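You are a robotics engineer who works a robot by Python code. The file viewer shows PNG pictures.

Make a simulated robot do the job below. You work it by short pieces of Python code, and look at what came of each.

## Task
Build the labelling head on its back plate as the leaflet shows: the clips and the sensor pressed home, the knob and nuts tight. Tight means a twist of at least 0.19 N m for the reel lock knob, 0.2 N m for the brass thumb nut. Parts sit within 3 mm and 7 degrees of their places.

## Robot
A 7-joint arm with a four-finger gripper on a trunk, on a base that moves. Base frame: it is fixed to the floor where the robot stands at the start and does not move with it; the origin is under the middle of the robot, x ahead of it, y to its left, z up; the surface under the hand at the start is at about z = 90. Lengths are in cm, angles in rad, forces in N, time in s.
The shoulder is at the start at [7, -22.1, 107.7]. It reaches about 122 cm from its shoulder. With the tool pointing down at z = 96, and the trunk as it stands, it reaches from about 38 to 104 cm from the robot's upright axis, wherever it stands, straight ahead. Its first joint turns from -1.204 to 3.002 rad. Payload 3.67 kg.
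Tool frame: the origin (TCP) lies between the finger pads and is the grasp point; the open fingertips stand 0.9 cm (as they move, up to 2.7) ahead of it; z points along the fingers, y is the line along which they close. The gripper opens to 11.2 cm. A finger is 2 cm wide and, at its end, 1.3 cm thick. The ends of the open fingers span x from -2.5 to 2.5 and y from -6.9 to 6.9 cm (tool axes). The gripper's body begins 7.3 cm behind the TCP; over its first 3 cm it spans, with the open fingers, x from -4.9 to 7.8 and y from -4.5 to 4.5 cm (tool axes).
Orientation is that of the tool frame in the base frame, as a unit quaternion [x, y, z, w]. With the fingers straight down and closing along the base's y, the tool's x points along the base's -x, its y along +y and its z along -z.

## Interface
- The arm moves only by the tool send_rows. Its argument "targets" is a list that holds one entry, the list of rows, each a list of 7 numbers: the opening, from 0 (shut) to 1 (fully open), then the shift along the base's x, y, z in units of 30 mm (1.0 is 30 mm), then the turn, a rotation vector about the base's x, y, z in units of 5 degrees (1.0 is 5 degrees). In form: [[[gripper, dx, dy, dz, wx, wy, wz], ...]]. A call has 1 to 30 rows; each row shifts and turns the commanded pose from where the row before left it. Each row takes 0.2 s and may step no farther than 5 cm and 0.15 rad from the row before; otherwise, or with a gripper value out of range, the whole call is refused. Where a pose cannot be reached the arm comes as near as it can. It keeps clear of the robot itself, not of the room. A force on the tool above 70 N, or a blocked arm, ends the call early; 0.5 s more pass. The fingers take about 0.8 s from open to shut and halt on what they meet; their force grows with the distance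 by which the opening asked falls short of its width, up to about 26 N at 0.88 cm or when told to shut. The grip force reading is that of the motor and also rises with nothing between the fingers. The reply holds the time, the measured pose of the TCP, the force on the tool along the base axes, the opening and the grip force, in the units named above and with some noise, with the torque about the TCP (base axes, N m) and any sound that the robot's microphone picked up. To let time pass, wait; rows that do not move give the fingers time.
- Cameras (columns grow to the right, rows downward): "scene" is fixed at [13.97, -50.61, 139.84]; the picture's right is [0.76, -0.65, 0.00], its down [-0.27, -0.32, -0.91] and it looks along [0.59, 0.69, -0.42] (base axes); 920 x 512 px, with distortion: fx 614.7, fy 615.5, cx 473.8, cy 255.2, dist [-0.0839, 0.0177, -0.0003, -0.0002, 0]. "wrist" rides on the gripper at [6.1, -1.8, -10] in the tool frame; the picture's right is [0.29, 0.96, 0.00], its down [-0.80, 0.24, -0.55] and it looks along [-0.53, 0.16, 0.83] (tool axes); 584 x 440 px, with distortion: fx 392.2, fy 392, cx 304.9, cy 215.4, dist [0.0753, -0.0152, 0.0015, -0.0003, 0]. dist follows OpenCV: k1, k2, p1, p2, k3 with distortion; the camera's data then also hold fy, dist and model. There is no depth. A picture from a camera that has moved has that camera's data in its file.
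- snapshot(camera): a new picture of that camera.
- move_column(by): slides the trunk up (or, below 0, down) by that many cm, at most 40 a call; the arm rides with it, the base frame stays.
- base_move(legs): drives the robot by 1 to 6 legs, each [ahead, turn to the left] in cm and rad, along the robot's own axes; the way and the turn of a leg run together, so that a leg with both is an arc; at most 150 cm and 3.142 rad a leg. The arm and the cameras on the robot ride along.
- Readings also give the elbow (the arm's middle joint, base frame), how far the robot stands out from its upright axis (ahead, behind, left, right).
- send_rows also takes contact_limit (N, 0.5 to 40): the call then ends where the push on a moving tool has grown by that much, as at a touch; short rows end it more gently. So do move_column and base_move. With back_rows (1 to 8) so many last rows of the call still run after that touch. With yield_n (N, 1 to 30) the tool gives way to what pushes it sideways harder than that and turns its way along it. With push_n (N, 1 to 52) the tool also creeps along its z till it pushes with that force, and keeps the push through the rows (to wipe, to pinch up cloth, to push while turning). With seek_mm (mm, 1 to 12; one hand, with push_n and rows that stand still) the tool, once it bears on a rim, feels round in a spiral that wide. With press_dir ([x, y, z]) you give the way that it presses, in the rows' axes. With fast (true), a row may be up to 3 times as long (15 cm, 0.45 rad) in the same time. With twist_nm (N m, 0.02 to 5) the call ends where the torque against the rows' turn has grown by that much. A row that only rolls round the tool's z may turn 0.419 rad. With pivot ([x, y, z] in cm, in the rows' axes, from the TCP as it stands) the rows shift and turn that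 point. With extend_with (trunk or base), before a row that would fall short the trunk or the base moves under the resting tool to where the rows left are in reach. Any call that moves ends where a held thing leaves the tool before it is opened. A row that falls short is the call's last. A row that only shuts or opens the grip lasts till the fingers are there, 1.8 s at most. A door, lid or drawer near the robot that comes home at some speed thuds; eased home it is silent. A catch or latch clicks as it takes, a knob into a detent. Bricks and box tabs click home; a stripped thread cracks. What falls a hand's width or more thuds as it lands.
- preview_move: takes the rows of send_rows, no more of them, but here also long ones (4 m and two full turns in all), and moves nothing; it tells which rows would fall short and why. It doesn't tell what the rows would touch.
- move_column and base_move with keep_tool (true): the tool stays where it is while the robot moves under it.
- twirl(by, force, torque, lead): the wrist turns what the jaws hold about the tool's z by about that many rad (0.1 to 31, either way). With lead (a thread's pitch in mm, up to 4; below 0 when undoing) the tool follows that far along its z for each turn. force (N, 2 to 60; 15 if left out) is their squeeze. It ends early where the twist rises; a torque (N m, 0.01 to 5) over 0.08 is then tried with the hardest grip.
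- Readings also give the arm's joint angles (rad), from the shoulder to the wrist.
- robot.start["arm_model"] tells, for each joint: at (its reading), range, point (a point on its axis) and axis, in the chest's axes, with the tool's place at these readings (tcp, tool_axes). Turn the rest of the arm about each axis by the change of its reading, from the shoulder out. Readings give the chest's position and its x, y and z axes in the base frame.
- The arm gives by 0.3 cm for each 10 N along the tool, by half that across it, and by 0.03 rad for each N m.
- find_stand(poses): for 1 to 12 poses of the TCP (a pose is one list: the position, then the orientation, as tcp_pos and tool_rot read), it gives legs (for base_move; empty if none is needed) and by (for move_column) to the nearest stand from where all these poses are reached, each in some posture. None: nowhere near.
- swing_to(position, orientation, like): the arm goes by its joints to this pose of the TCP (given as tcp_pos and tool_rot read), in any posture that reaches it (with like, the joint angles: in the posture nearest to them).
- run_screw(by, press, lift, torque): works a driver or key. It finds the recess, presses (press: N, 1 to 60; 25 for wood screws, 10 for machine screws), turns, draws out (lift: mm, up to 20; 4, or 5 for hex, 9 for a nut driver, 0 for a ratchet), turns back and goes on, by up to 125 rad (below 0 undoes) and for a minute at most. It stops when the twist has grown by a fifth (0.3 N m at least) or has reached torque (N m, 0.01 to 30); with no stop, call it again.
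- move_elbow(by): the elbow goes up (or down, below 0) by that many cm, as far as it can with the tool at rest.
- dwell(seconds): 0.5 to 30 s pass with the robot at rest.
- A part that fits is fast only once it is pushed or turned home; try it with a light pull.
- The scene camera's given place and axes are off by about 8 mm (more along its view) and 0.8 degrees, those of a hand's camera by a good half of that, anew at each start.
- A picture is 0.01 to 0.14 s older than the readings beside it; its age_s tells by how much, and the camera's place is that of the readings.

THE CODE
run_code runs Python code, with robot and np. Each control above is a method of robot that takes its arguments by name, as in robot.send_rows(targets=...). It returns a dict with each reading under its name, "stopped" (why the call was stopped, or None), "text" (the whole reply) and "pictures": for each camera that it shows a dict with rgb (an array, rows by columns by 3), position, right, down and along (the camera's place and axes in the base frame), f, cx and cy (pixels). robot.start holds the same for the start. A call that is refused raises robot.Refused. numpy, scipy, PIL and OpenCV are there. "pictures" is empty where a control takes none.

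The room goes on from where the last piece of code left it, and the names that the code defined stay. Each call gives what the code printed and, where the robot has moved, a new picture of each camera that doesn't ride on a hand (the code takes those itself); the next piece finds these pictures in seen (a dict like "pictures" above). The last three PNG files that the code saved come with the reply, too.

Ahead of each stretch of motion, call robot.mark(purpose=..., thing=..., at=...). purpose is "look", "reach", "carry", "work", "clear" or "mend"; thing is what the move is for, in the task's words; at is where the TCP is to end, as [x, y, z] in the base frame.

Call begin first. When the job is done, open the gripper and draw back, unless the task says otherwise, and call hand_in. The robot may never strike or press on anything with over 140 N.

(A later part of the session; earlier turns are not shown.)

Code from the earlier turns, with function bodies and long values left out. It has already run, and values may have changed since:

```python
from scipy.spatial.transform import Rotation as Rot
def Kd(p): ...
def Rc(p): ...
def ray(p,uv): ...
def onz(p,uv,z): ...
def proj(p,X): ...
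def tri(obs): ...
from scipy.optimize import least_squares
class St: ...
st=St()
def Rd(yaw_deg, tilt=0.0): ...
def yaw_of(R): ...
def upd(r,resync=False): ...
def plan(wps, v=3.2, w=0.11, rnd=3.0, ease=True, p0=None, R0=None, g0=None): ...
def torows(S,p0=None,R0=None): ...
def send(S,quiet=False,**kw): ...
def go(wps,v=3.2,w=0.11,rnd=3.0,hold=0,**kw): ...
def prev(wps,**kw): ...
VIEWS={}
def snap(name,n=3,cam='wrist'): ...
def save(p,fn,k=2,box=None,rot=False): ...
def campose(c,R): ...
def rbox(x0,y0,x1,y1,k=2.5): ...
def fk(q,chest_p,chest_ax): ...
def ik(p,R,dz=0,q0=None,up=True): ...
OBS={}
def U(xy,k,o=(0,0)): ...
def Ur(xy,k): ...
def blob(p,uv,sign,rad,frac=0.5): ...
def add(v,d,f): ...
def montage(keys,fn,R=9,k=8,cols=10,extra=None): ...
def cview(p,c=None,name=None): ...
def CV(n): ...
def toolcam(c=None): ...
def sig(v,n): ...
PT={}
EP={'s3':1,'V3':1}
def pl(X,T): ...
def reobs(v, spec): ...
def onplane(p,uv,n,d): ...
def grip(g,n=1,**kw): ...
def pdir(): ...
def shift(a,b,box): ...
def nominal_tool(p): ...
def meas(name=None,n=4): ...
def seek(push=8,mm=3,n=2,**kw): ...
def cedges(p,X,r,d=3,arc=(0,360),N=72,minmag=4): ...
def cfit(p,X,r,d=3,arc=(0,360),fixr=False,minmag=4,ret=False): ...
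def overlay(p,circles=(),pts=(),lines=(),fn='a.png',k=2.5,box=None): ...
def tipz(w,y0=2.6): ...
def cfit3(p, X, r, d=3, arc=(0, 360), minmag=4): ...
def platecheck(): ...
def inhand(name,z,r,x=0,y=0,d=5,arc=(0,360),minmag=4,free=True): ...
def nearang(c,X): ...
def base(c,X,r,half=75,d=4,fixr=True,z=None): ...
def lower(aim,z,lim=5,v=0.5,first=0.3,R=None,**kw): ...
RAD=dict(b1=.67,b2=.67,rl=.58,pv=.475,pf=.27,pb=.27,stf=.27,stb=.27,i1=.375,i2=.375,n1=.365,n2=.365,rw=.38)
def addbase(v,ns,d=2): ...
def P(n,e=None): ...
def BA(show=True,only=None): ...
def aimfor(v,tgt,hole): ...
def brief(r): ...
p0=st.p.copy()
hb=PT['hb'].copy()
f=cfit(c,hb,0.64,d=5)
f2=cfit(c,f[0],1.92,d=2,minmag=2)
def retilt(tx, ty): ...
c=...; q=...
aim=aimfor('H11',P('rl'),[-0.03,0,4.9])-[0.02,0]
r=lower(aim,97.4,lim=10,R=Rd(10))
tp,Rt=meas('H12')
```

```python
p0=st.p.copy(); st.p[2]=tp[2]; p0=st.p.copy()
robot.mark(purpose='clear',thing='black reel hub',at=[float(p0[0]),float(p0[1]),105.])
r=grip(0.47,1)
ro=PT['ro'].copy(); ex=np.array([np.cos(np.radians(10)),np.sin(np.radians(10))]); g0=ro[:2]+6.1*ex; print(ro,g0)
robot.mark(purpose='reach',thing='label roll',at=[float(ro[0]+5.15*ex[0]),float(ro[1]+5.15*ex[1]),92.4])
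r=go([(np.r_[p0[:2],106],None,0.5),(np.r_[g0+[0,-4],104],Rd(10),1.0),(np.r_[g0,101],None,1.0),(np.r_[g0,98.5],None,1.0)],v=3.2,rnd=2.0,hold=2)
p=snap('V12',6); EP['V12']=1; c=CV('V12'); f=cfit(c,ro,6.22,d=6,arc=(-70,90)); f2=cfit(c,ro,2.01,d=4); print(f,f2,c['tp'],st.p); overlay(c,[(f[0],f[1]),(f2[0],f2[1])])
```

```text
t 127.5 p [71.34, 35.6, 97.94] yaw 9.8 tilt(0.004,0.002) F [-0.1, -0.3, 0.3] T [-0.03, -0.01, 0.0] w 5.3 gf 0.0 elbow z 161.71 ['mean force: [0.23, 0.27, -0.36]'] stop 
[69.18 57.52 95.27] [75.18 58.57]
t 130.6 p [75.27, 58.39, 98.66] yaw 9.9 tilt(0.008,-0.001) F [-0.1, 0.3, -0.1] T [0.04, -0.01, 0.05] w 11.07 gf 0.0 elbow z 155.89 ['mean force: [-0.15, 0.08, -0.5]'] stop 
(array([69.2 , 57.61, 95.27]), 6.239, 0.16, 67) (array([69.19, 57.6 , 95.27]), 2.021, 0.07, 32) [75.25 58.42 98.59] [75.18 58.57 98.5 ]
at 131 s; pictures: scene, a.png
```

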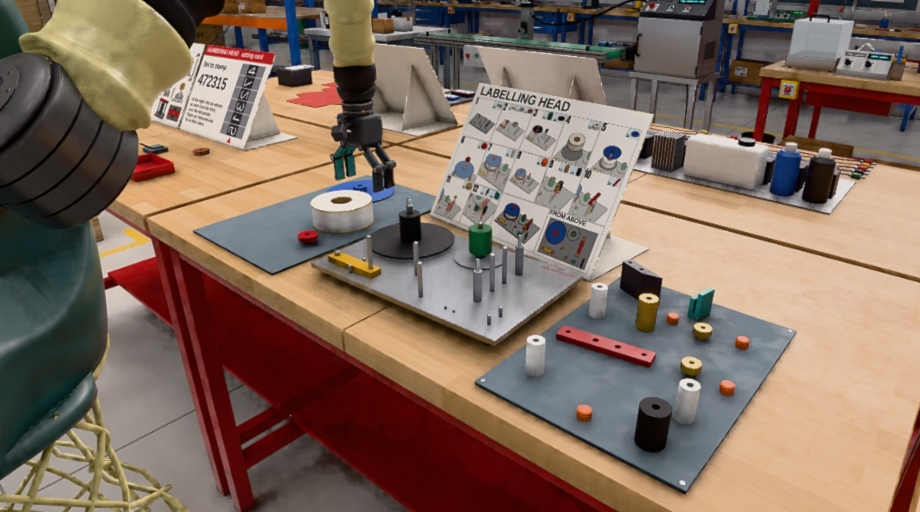

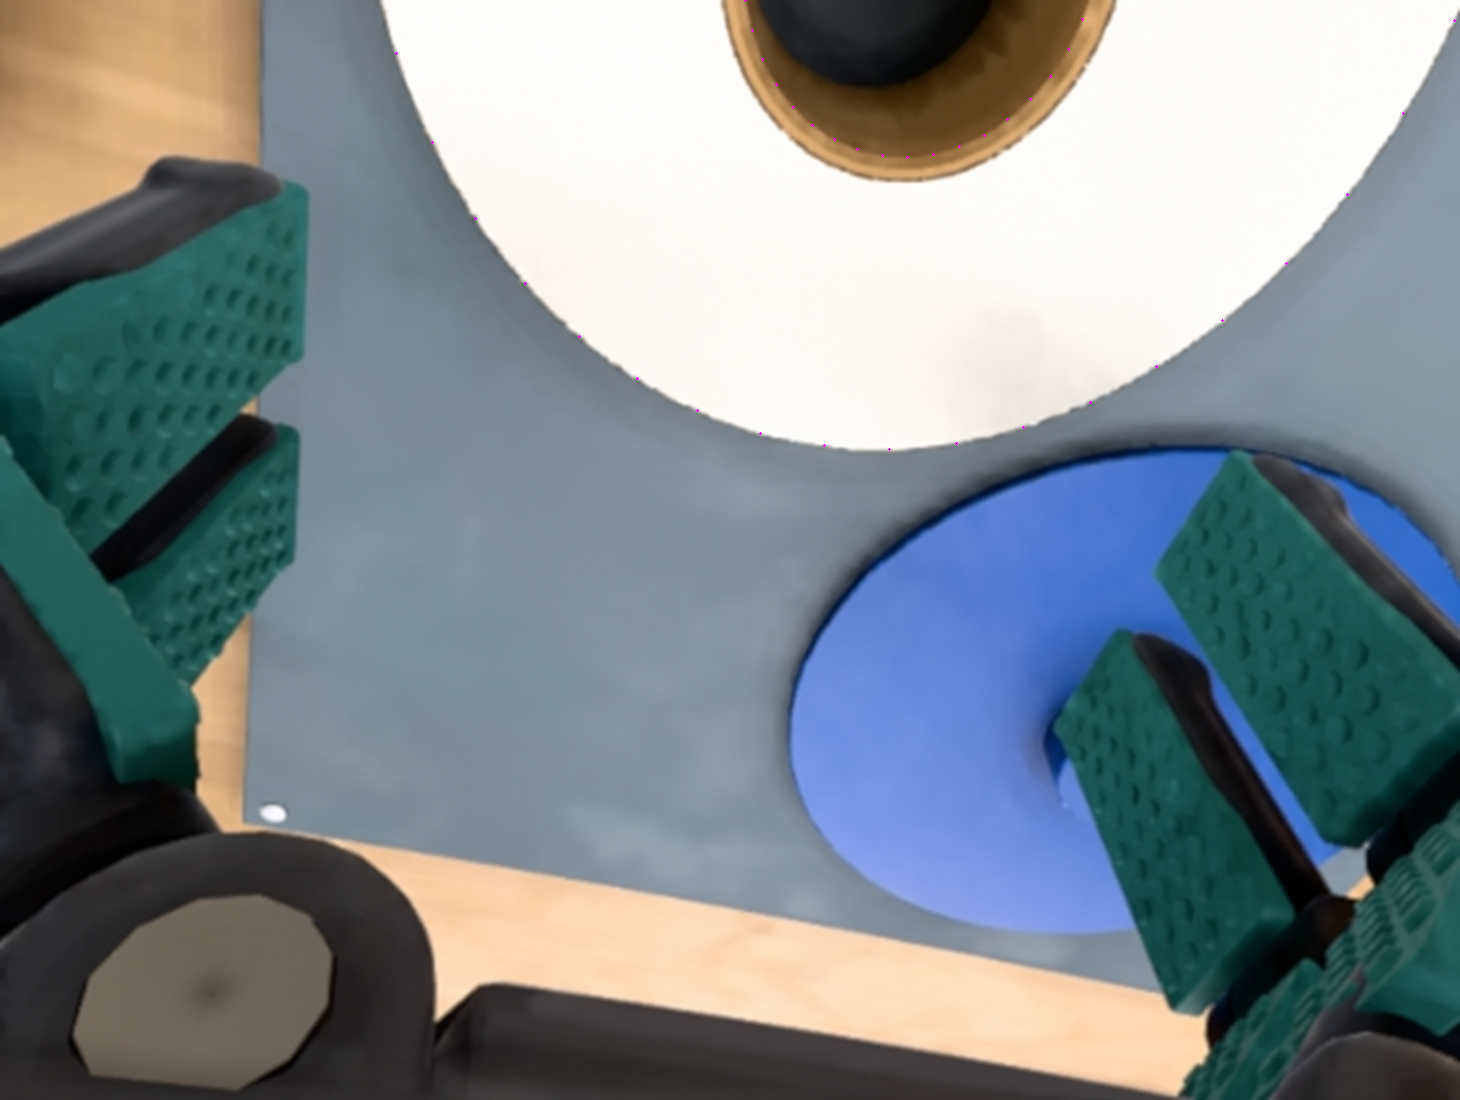

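```python
rc=f[0][:2].copy(); bias=(st.p-c['tp'])[:2]*0.8
retilt(0.004,0)
A=rc+6.1*ex+bias; B=rc+5.22*ex+bias
r=go([(np.r_[A,97.0],Rd(10),1.0),(np.r_[A,93.2],None,1.0),(np.r_[B+0.3*ex,92.45],None,1.0),(np.r_[B,92.4],None,1.0)],v=1.3,rnd=0.4,contact_limit=8)
p=snap('G6a',3); print(inhand('G6a',-2.9,6.24,x=5.3,d=10,arc=(110,230),free=False))
r=grip(0.0,2); p=snap('G6',3); print(inhand('G6',-2.9,6.24,x=5.3,d=10,arc=(110,230),free=False))
r=grip(0.0,3); p=snap('G6b',3); print(inhand('G6b',-2.9,6.24,x=5.3,d=10,arc=(110,230),free=False)); save(p,'a.png',2)
```

```text
t 133.6 p [74.34, 58.55, 92.38] yaw 9.9 tilt(0.002,0.004) F [0.1, -0.7, -0.5] T [0.01, -0.01, 0.0] w 11.07 gf 0.0 elbow z 152.66 [] stop 
(array([ 5.31, -0.06, -2.9 ]), 6.158, 0.18, 70)
t 135.3 p [74.36, 58.69, 93.06] yaw 9.9 tilt(0.001,-0.006) F [0.7, -0.5, 5.0] T [0.03, 0.03, -0.05] w 0.0 gf 17.1 elbow z 153.15 ['mean force: [2.01, 0.07, 4.37]'] stop stopped in row 2: the held thing left the tool; the commanded pose is now the measured one
(array([ 5.94, -0.11, -2.9 ]), 6.834, 0.76, 23)
t 136.0 p [74.37, 58.66, 93.06] yaw 9.9 tilt(0.002,0.002) F [-1.1, 0.9, 6.2] T [0.03, 0.13, 0.0] w 0.0 gf 17.0 elbow z 153.06 ['mean force: [-1.41, 1.26, 6.72]'] stop 
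(array([ 5.45, -0.15, -2.9 ]), 6.407, 1.75, 23)
at 136 s; pictures: scene, a.png
```

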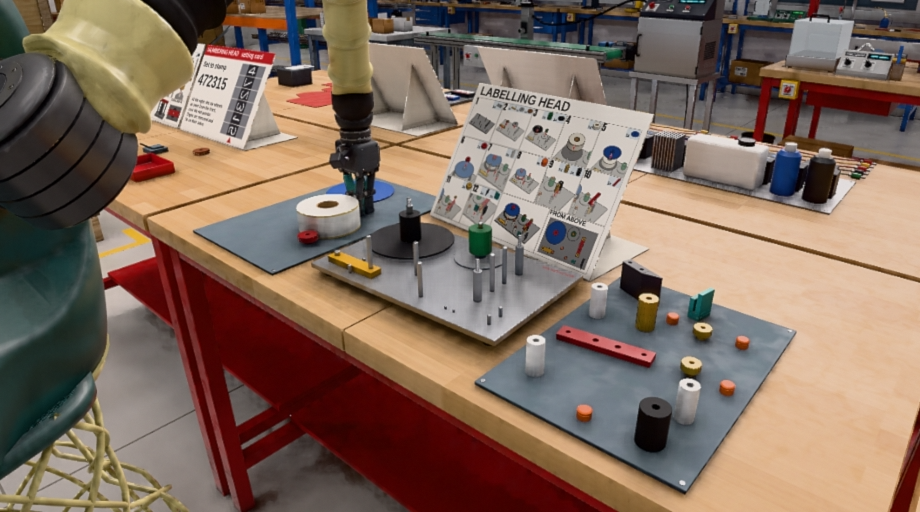

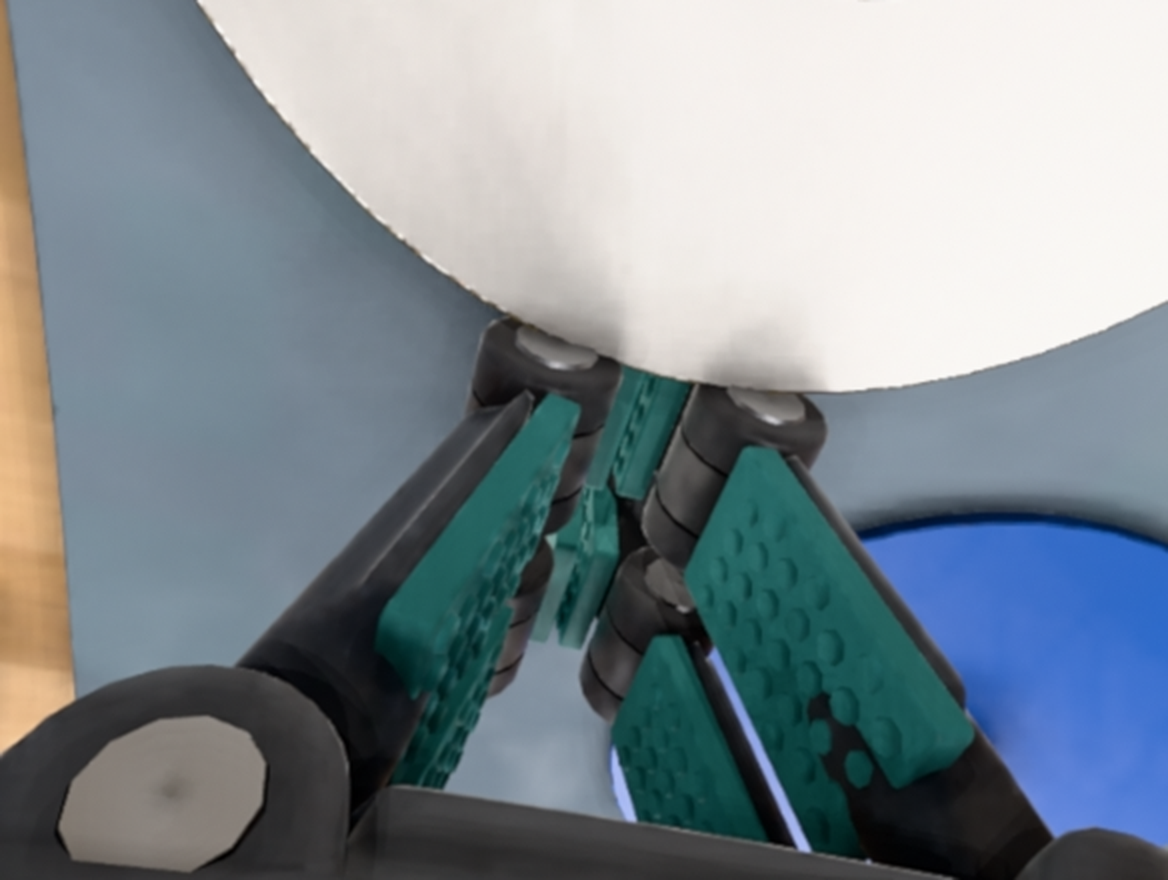

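```python
q=snap('s8',8,'scene'); cs=CV('s8'); c=CV('G6b') if 'G6b' in VIEWS else None
X=onz(cs,(327.5,204),95.27); f2=cfit(cs,X,2.02,d=3); f=cfit(cs,f2[0],6.24,d=2); print('scene',f2,f)
fw=cfit(c,f[0],6.24,d=8,arc=(-25,50),fixr=True); print('wrist',fw)
print('knob shift',shift(VIEWS['s7'],q,(296,233,320,248)), blob(q,OBS['s2','kn'],-1,3)-OBS['s2','kn'])
overlay(cs,[(f[0],6.24),(f[0],2.02),(PT['kn'],1.87)],k=8,box=(270,170,400,260),fn='a.png')
ro2=(f[0]+fw[0])/2
TH=-25; e3=np.r_[ex,0]; n3=np.array([-ex[1],ex[0],0]); RR=Rd(10,TH)
print(RR.apply([-2.5,0,2.62])@e3,RR.apply([-2.5,0,2.62])[2])
gp=np.r_[ro2[:2],97.55]-0.535*e3-3.96*n3; print(gp)
prev([(st.p+0.6*e3+[0,0,6],None,0.3),(gp+[0,0,4.5],RR,0.48),(gp+[0,0,2.2],RR,0.48)])
```

```text
scene (array([65.82, 57.09, 95.27]), 2.079, 0.1, 72) (array([65.76, 57.13, 95.27]), 6.246, 0.22, 72)
wrist (array([65.69, 57.11, 95.27]), 6.24, 0.33, 72)
knob shift [ 0.27 -0.04] [-0.09  0.01]
1.1585096218309925 -3.4310720563877717
[65.88 53.13 97.55]
9 every row is in reach
at 136 s; pictures: scene, a.png
```

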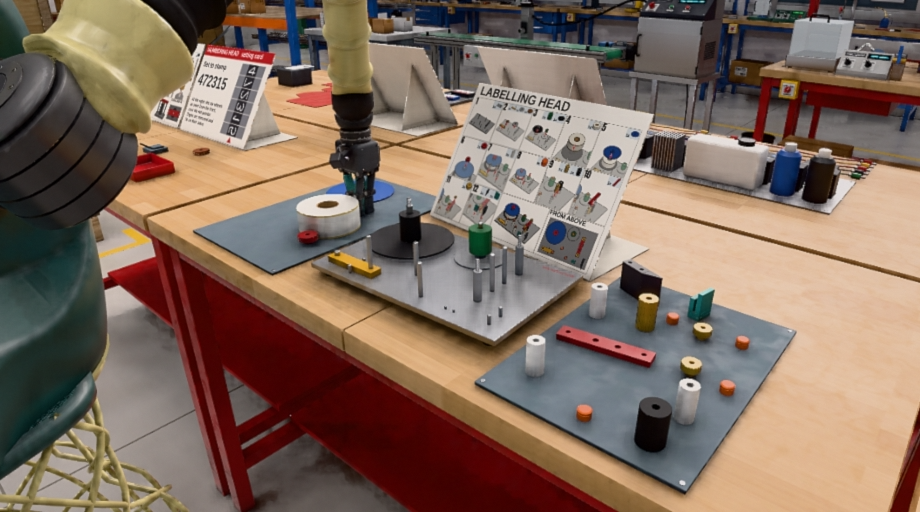

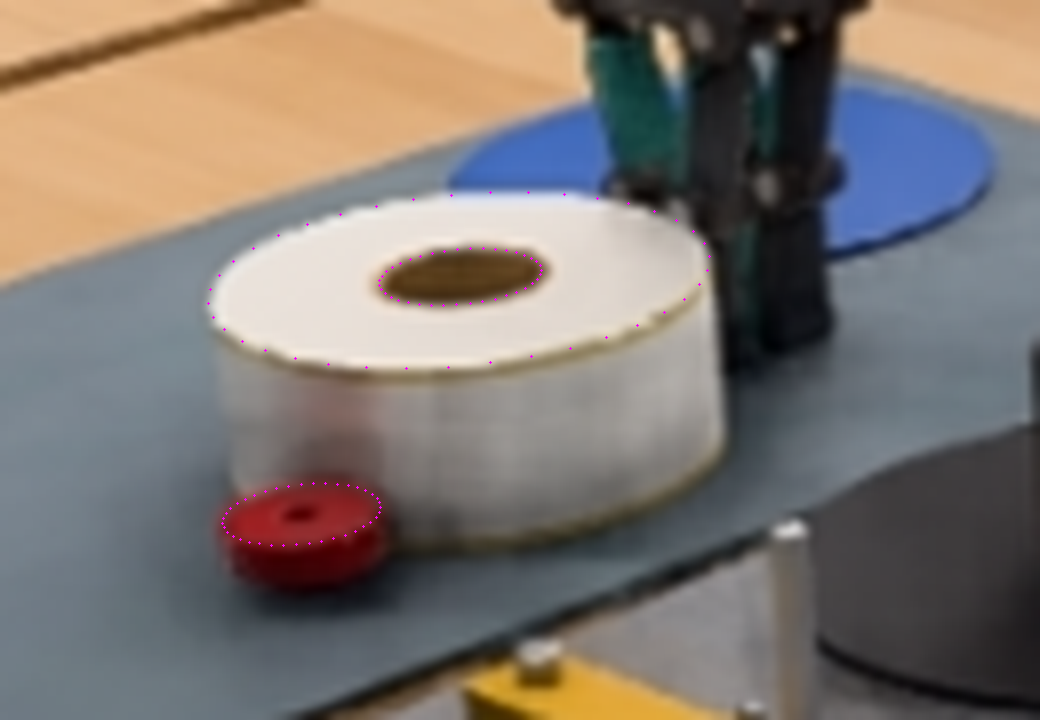

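```python
st.R=Rot.from_quat(st.last['tool_rot']); st.p=st.mp.copy()
robot.mark(purpose='mend',thing='label roll (new grip on its wall)',at=[float(x) for x in gp])
r=go([(st.p+0.7*e3+[0,0,7.5],None,0.25),(gp+[0,0,4.5],RR,0.485),(gp+[0,0,2.0],RR,0.485)],v=2.6,w=0.12,rnd=1.5,hold=2)
p=snap('V13',6); EP['V13']=1; c=CV('V13'); f=cfit(c,ro2,6.24,d=8,arc=(150,260),fixr=True); f2=cfit(c,ro2,2.02,d=5,arc=(130,230),fixr=True); print(f,f2,c['tp'],st.p); overlay(c,[(ro2,6.24),(ro2,2.02)])
q=snap('s9',6,'scene'); save(q,'b.png',8,(280,140,410,250))
```

```text
t 138.8 p [65.7, 53.11, 99.28] yaw 10.1 tilt(-0.419,-0.076) F [0.5, 0.5, -0.5] T [0.02, 0.0, 0.01] w 5.47 gf 0.1 elbow z 153.63 ['mean force: [-0.17, -0.27, 0.22]'] stop 
(array([65.75, 57.18, 95.27]), 6.24, 0.18, 72) (array([65.77, 57.06, 95.27]), 2.02, 0.43, 64) [65.75 53.09 99.32] [65.88 53.13 99.55]
at 139 s; pictures: scene, a.png, b.png
```

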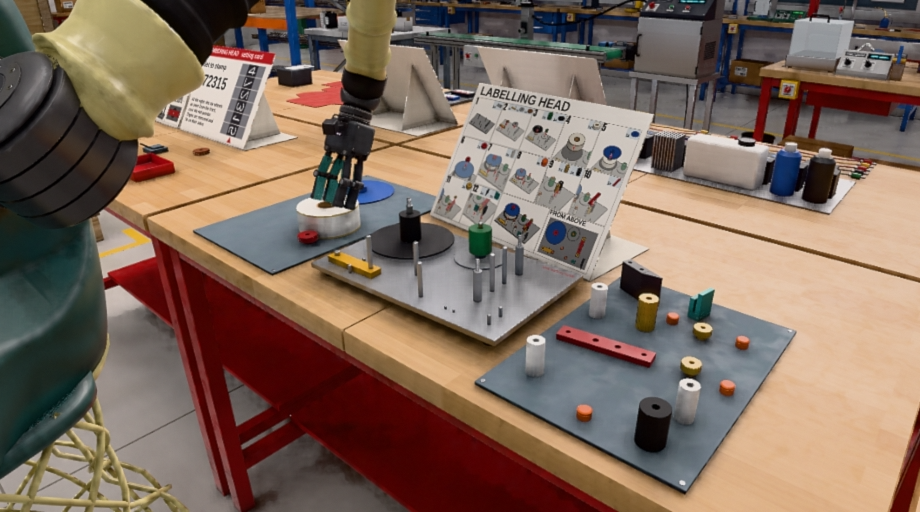

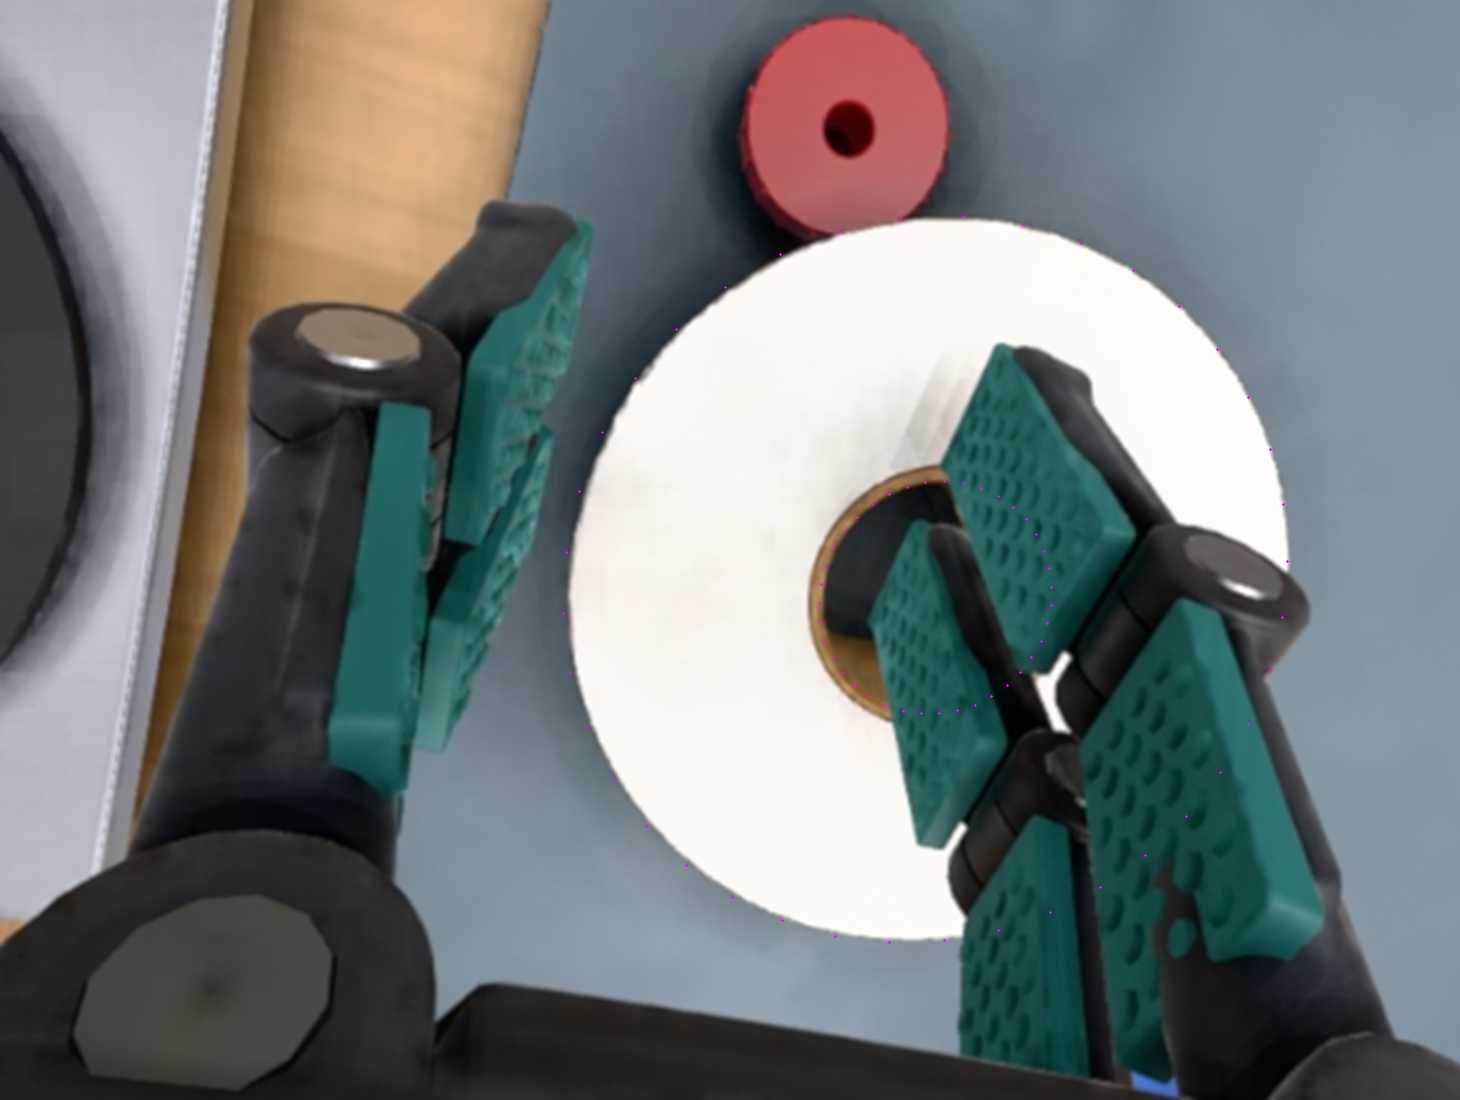

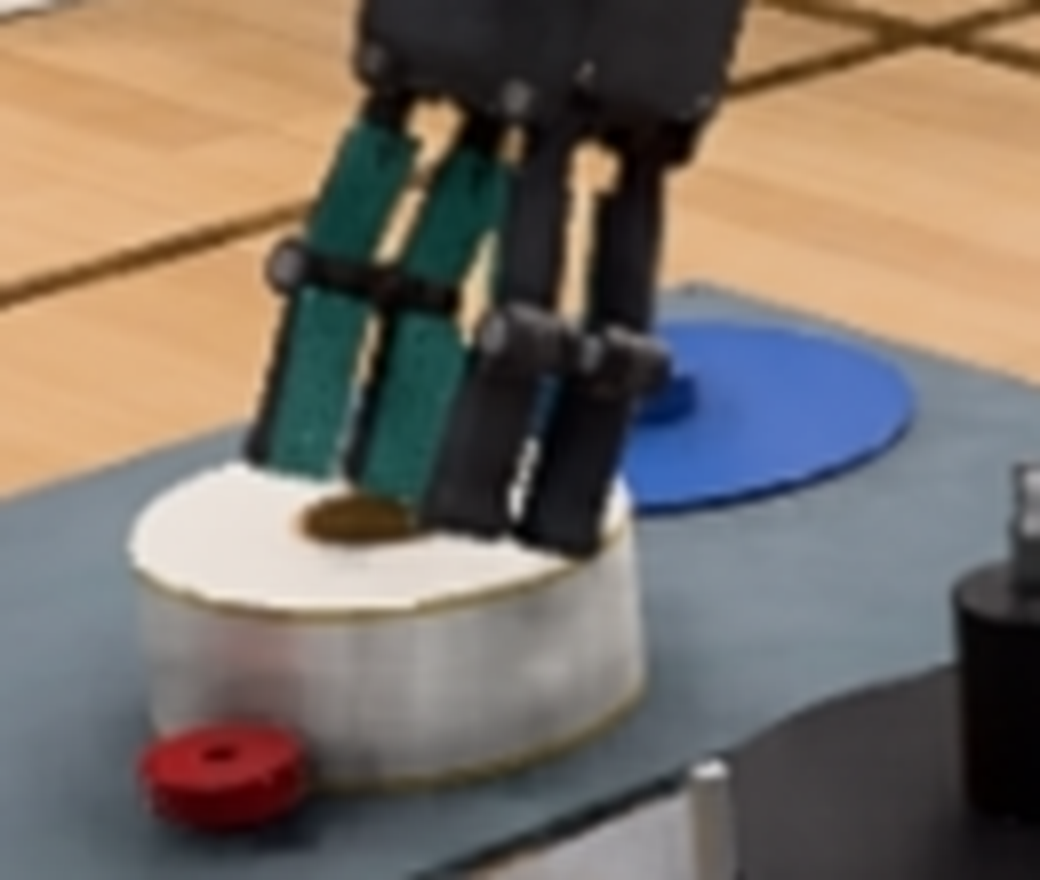

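```python
f3=cfit3(c,f[0],6.24,d=2,arc=(-30,330)); print(f3)
add('V13',dict(kn=(849,129,-1,14)),lambda x:U(x,2.5))
st.p=c['tp'].copy()
gp=np.r_[f3[0][:2],f3[0][2]+2.2]-0.535*e3-3.96*n3; print(gp)
r=lower(gp,gp[2],lim=3,v=0.3,first=0.2)
tp,Rt=meas('G7a',3); print(tp)
r=send([(st.p.copy(),st.R,g) for g in (0.44,0.40,0.36,0.30,0.0,0.0)])
tp,Rt=meas('G7',6); c=CV('G7'); f=cfit3(c,f3[0],6.24,d=6); print(tp,f); overlay(c,[(f[0],6.24),(f[0],2.02)])
```

```text
(array([65.7 , 57.22, 95.13]), 0.19, 65)
[65.86 53.22 97.33]
t 140.9 p [66.08, 53.19, 97.58] yaw 10.0 tilt(-0.417,-0.074) F [0.5, -0.4, 0.6] T [0.04, 0.0, -0.01] w 5.47 gf 0.1 elbow z 152.31 [] stop stopped in row 7: the force on the tool changed by as much as was asked; the commanded pose now lies on the ro
[66.1  53.24 97.54]
t 142.6 p [66.12, 53.32, 97.67] yaw 10.1 tilt(-0.417,-0.074) F [-0.5, -1.0, 5.3] T [-0.35, 0.02, 0.06] w 4.48 gf 23.6 elbow z 152.64 ['mean force: [-0.35, -0.4, 3.34]'] stop 
[66.06 53.33 97.69] (array([65.84, 57.34, 95.17]), 0.16, 65)
at 143 s; pictures: scene, a.png
```

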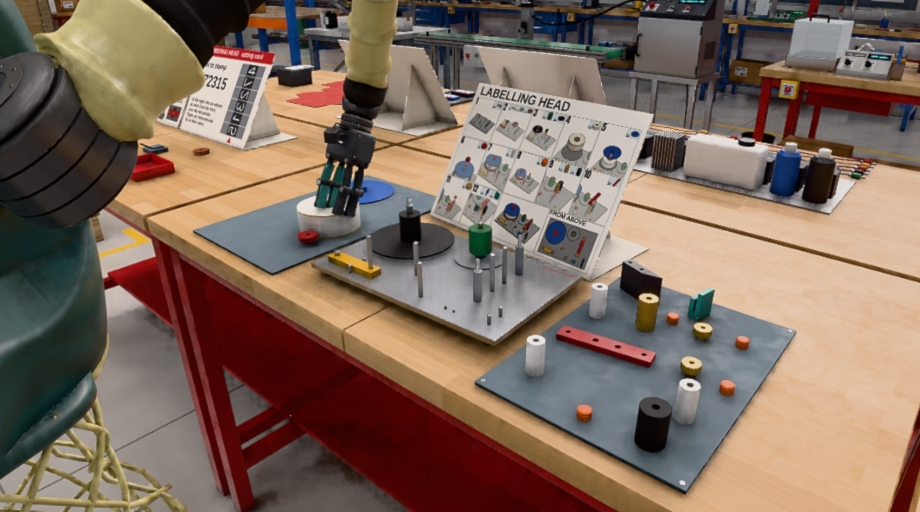

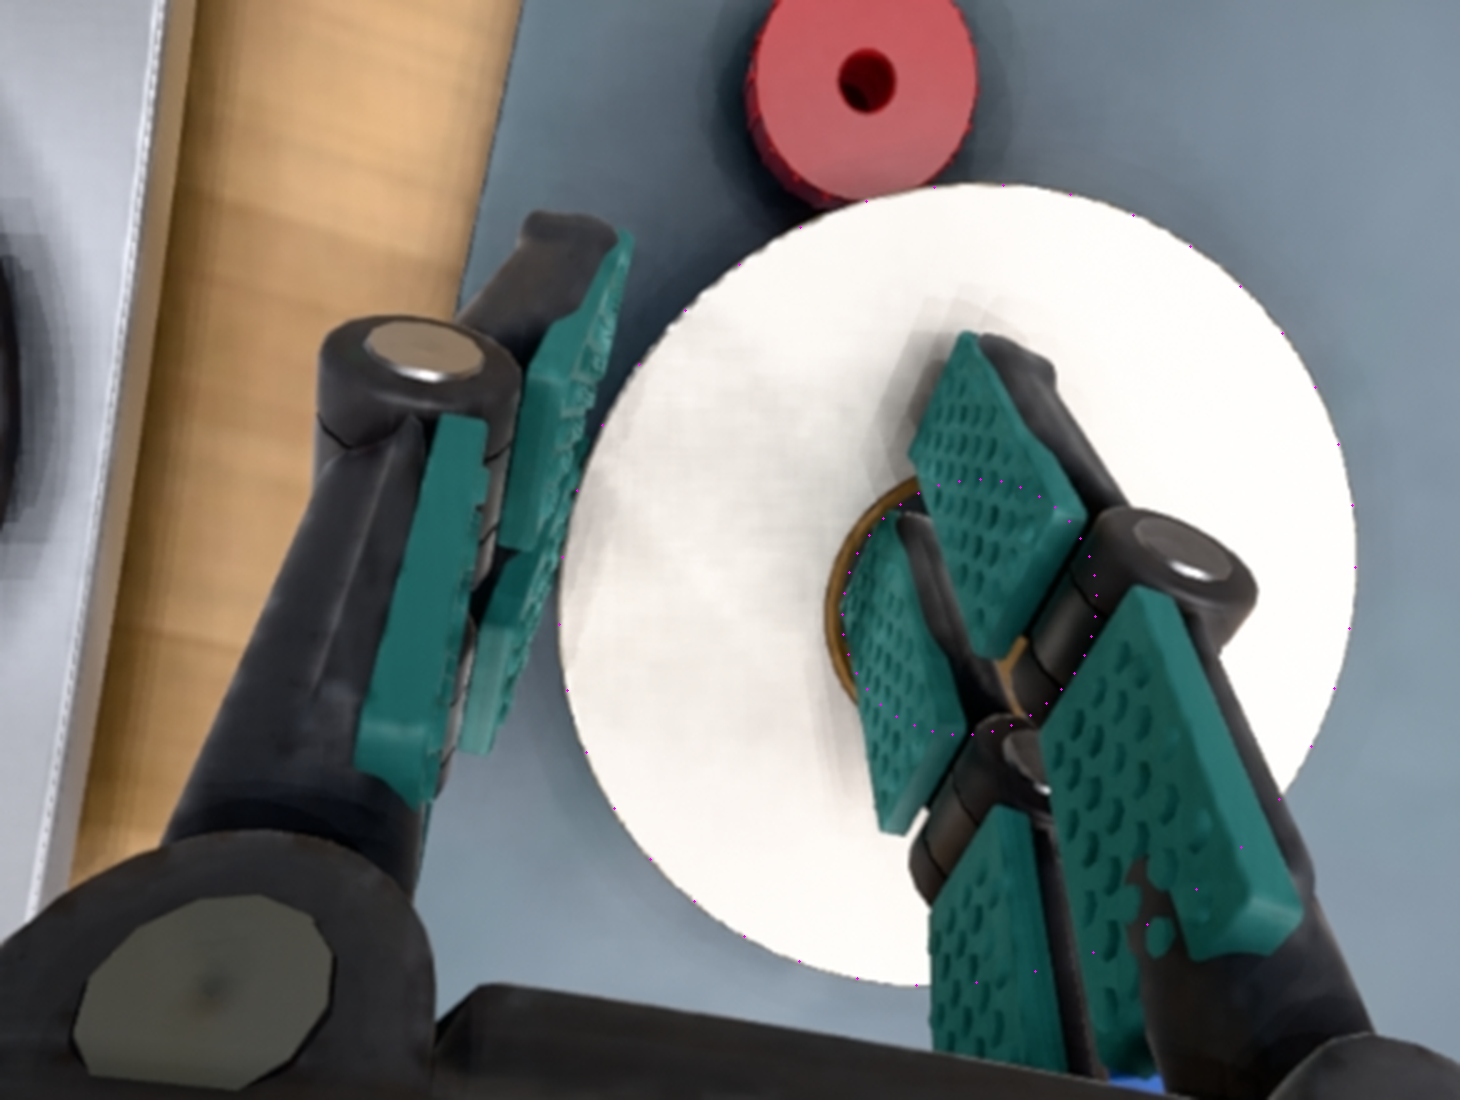

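```python
def cfit5(p,X,r,n0=(0,0,1),d=4,arc=(0,360),minmag=8):
    # circle of known radius with free centre and normal
    X=np.array(X,float); E=cedges(p,X,r,d,arc,N=120,minmag=minmag); V=ray(p,E); o=p['position']; sc=np.linalg.norm(X-o)/p['f']
    def f(x):
        n=np.array([x[3],x[4],1.]); n/=np.linalg.norm(n); t=((x[:3]-o)@n)/(V@n); return np.linalg.norm(o+t[:,None]*V-x[:3],axis=1)-r
    s=least_squares(f,np.r_[X,n0[0],n0[1]],loss='cauchy',f_scale=0.3*sc); return s.x,round(float(np.median(np.abs(s.fun))/sc),2),len(E)
def rollpose(v,guess):
    c=CV(v); f=cfit3(c,c['tp']+guess,6.24,d=7); g=cfit5(c,f[0],6.24,d=2.5); print(v,'rel',f[0]-c['tp'],f[1:],'| 5dof rel',g[0][:3]-c['tp'],'normal deg',np.degrees(g[0][3:]),g[1:]); return f[0]-c['tp'],g
rel,_=rollpose('G7',f[0]-tp)
robot.mark(purpose='carry',thing='label roll',at=[71.6,31.7,103.0])
r=go([(st.p+[0.15,0.1,1.3],None,0)],v=0.4,rnd=0.3,hold=3)
tp,Rt=meas('G8',6); rel2,g=rollpose('G8',rel); print(r['text'].split('\n')[4]); c=CV('G8'); overlay(c,[(tp+rel2,6.24)],k=2)
q=snap('s10',6,'scene'); overlay(CV('s10'),[(tp+rel2,6.24),(tp+rel2-[0,0,4.75],6.24)],k=8,box=(280,160,400,250),fn='b.png')
```

```text
G7 rel [-0.22  4.01 -2.53] (0.16, 65) | 5dof rel [-0.23  4.01 -2.52] normal deg [-0.03  0.07] (0.22, 106)
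t 144.3 p [66.29, 53.34, 98.95] yaw 10.0 tilt(-0.416,-0.080) F [-0.9, 0.6, -4.2] T [-0.17, 0.0, 0.0] w 4.48 gf 23.6 elbow z 153.42 ['mean force: [-0.1, -0.01, -4.28]'] stop 
G8 rel [-0.22  3.99 -2.56] (0.18, 66) | 5dof rel [-0.22  3.99 -2.55] normal deg [-0.09  0.22] (0.17, 105)
mean force: [-0.1, -0.01, -4.28]
at 144 s; pictures: scene, a.png, b.png
```

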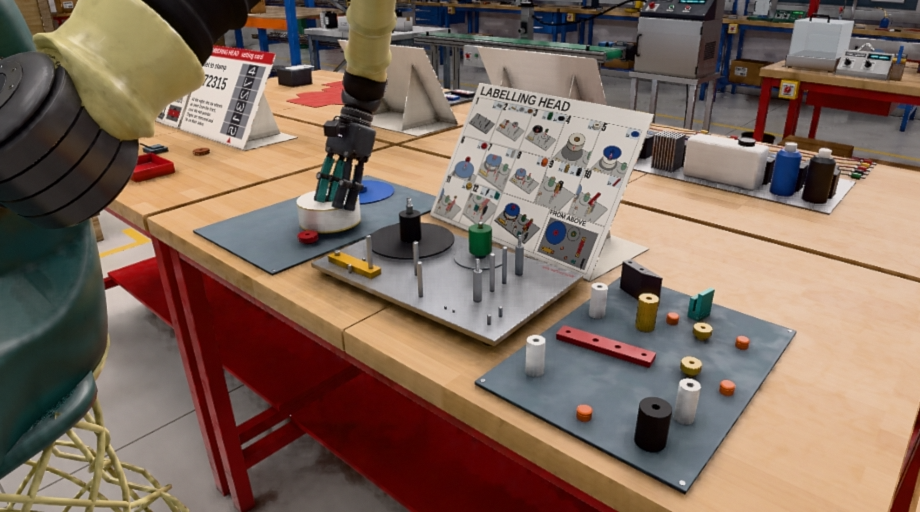

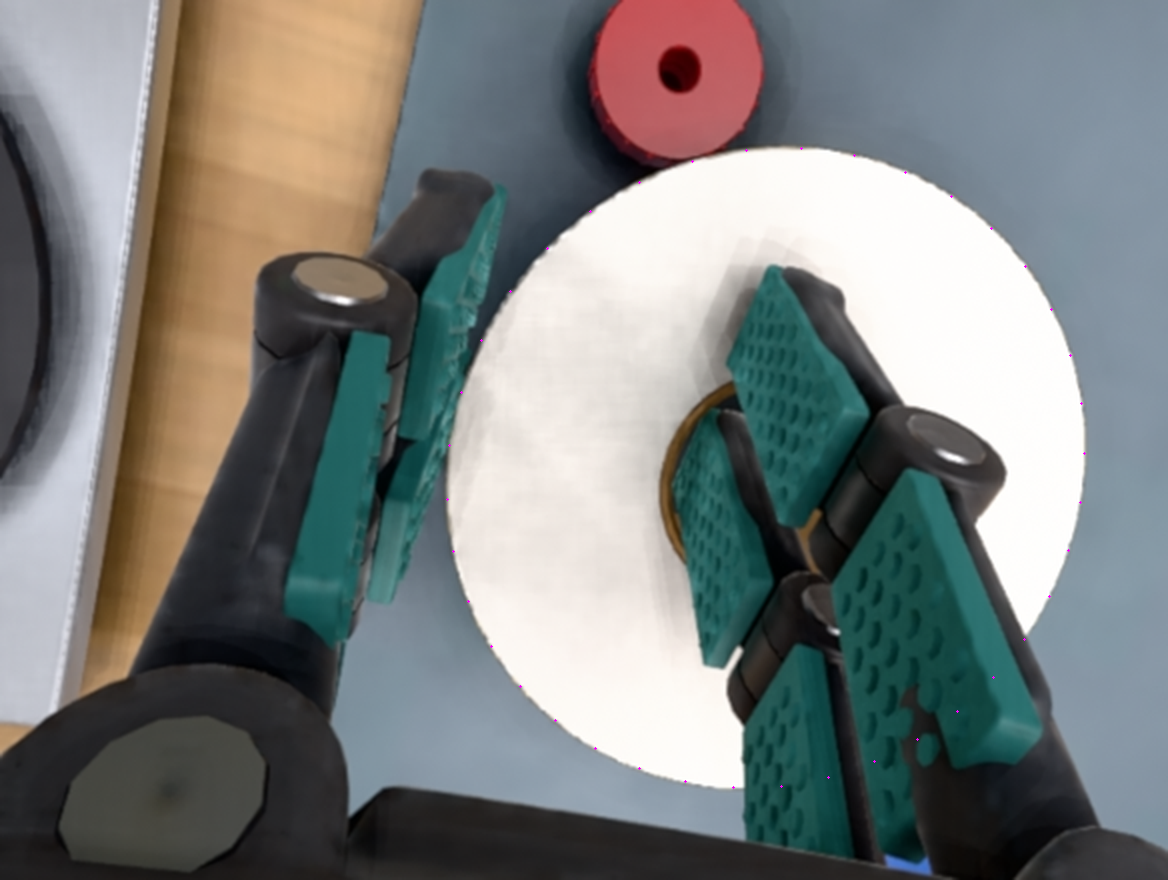

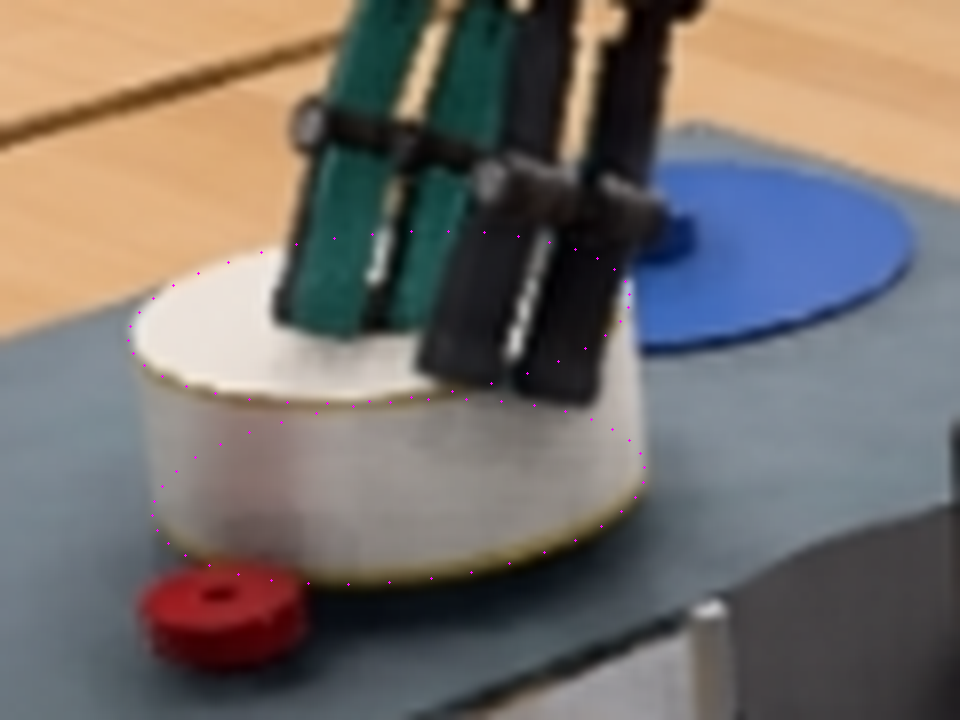

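```python
rl=P('rl'); tgt=np.array([rl[0],rl[1]-0.05])-rel2[:2]; bias=(st.p-tp)[:2]*0.6; print(tgt,bias)
a=tgt+bias; dirn=(a-st.p[:2])/np.linalg.norm(a-st.p[:2])
r=go([(np.r_[st.p[:2]+dirn*0.5,103],None,0),(np.r_[a-dirn*10,110.2],None,0),(np.r_[a,110.2],None,0),(np.r_[a,106.2],None,0)],v=2.2,rnd=1.8,hold=2)
tp,Rt=meas('H13',8); rel3,g=rollpose('H13',rel2); c=CV('H13'); print(tp, tp+rel3-rl)
overlay(c,[(np.r_[rl[:2],93.3],8.0),(P('i2_b'),0.38),(np.r_[P('rw')[:2],97.95],1.98),(np.r_[P('rw')[:2],92.5],4.64),(tp+rel3,6.24)],[P('rw'),P('i2')])
q=platecheck(); overlay(cview(q),[(tp+rel3,6.24),(tp+rel3-[0,0,4.75],6.24),(np.r_[rl[:2],93.3],8.0)],k=8,box=(350,140,480,270),fn='b.png')
```

```text
[71.64 31.71] [-0.13 -0.03]
t 148.2 p [71.69, 31.5, 106.19] yaw 9.8 tilt(-0.413,-0.077) F [-1.0, -0.4, -4.3] T [-0.18, -0.02, 0.0] w 4.48 gf 22.8 elbow z 158.58 ['mean force: [0.61, -0.07, -4.48]'] stop 
H13 rel [-0.18  4.   -2.56] (0.26, 67) | 5dof rel [-0.2   4.   -2.56] normal deg [-0.47 -0.08] (0.22, 106)
[ 71.7   31.51 106.23] [ 0.11 -0.24  2.2 ]
plate {'cFR': array([ 0.09, -0.02], dtype=float32), 'pins': array([ 0.01, -0.  ], dtype=float32), 'cFL': array([-0.01,  0.1 ], dtype=float32), 'cBR': array([0.08, 0.04], dtype=float32)}
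at 148 s; pictures: scene, a.png, b.png
```

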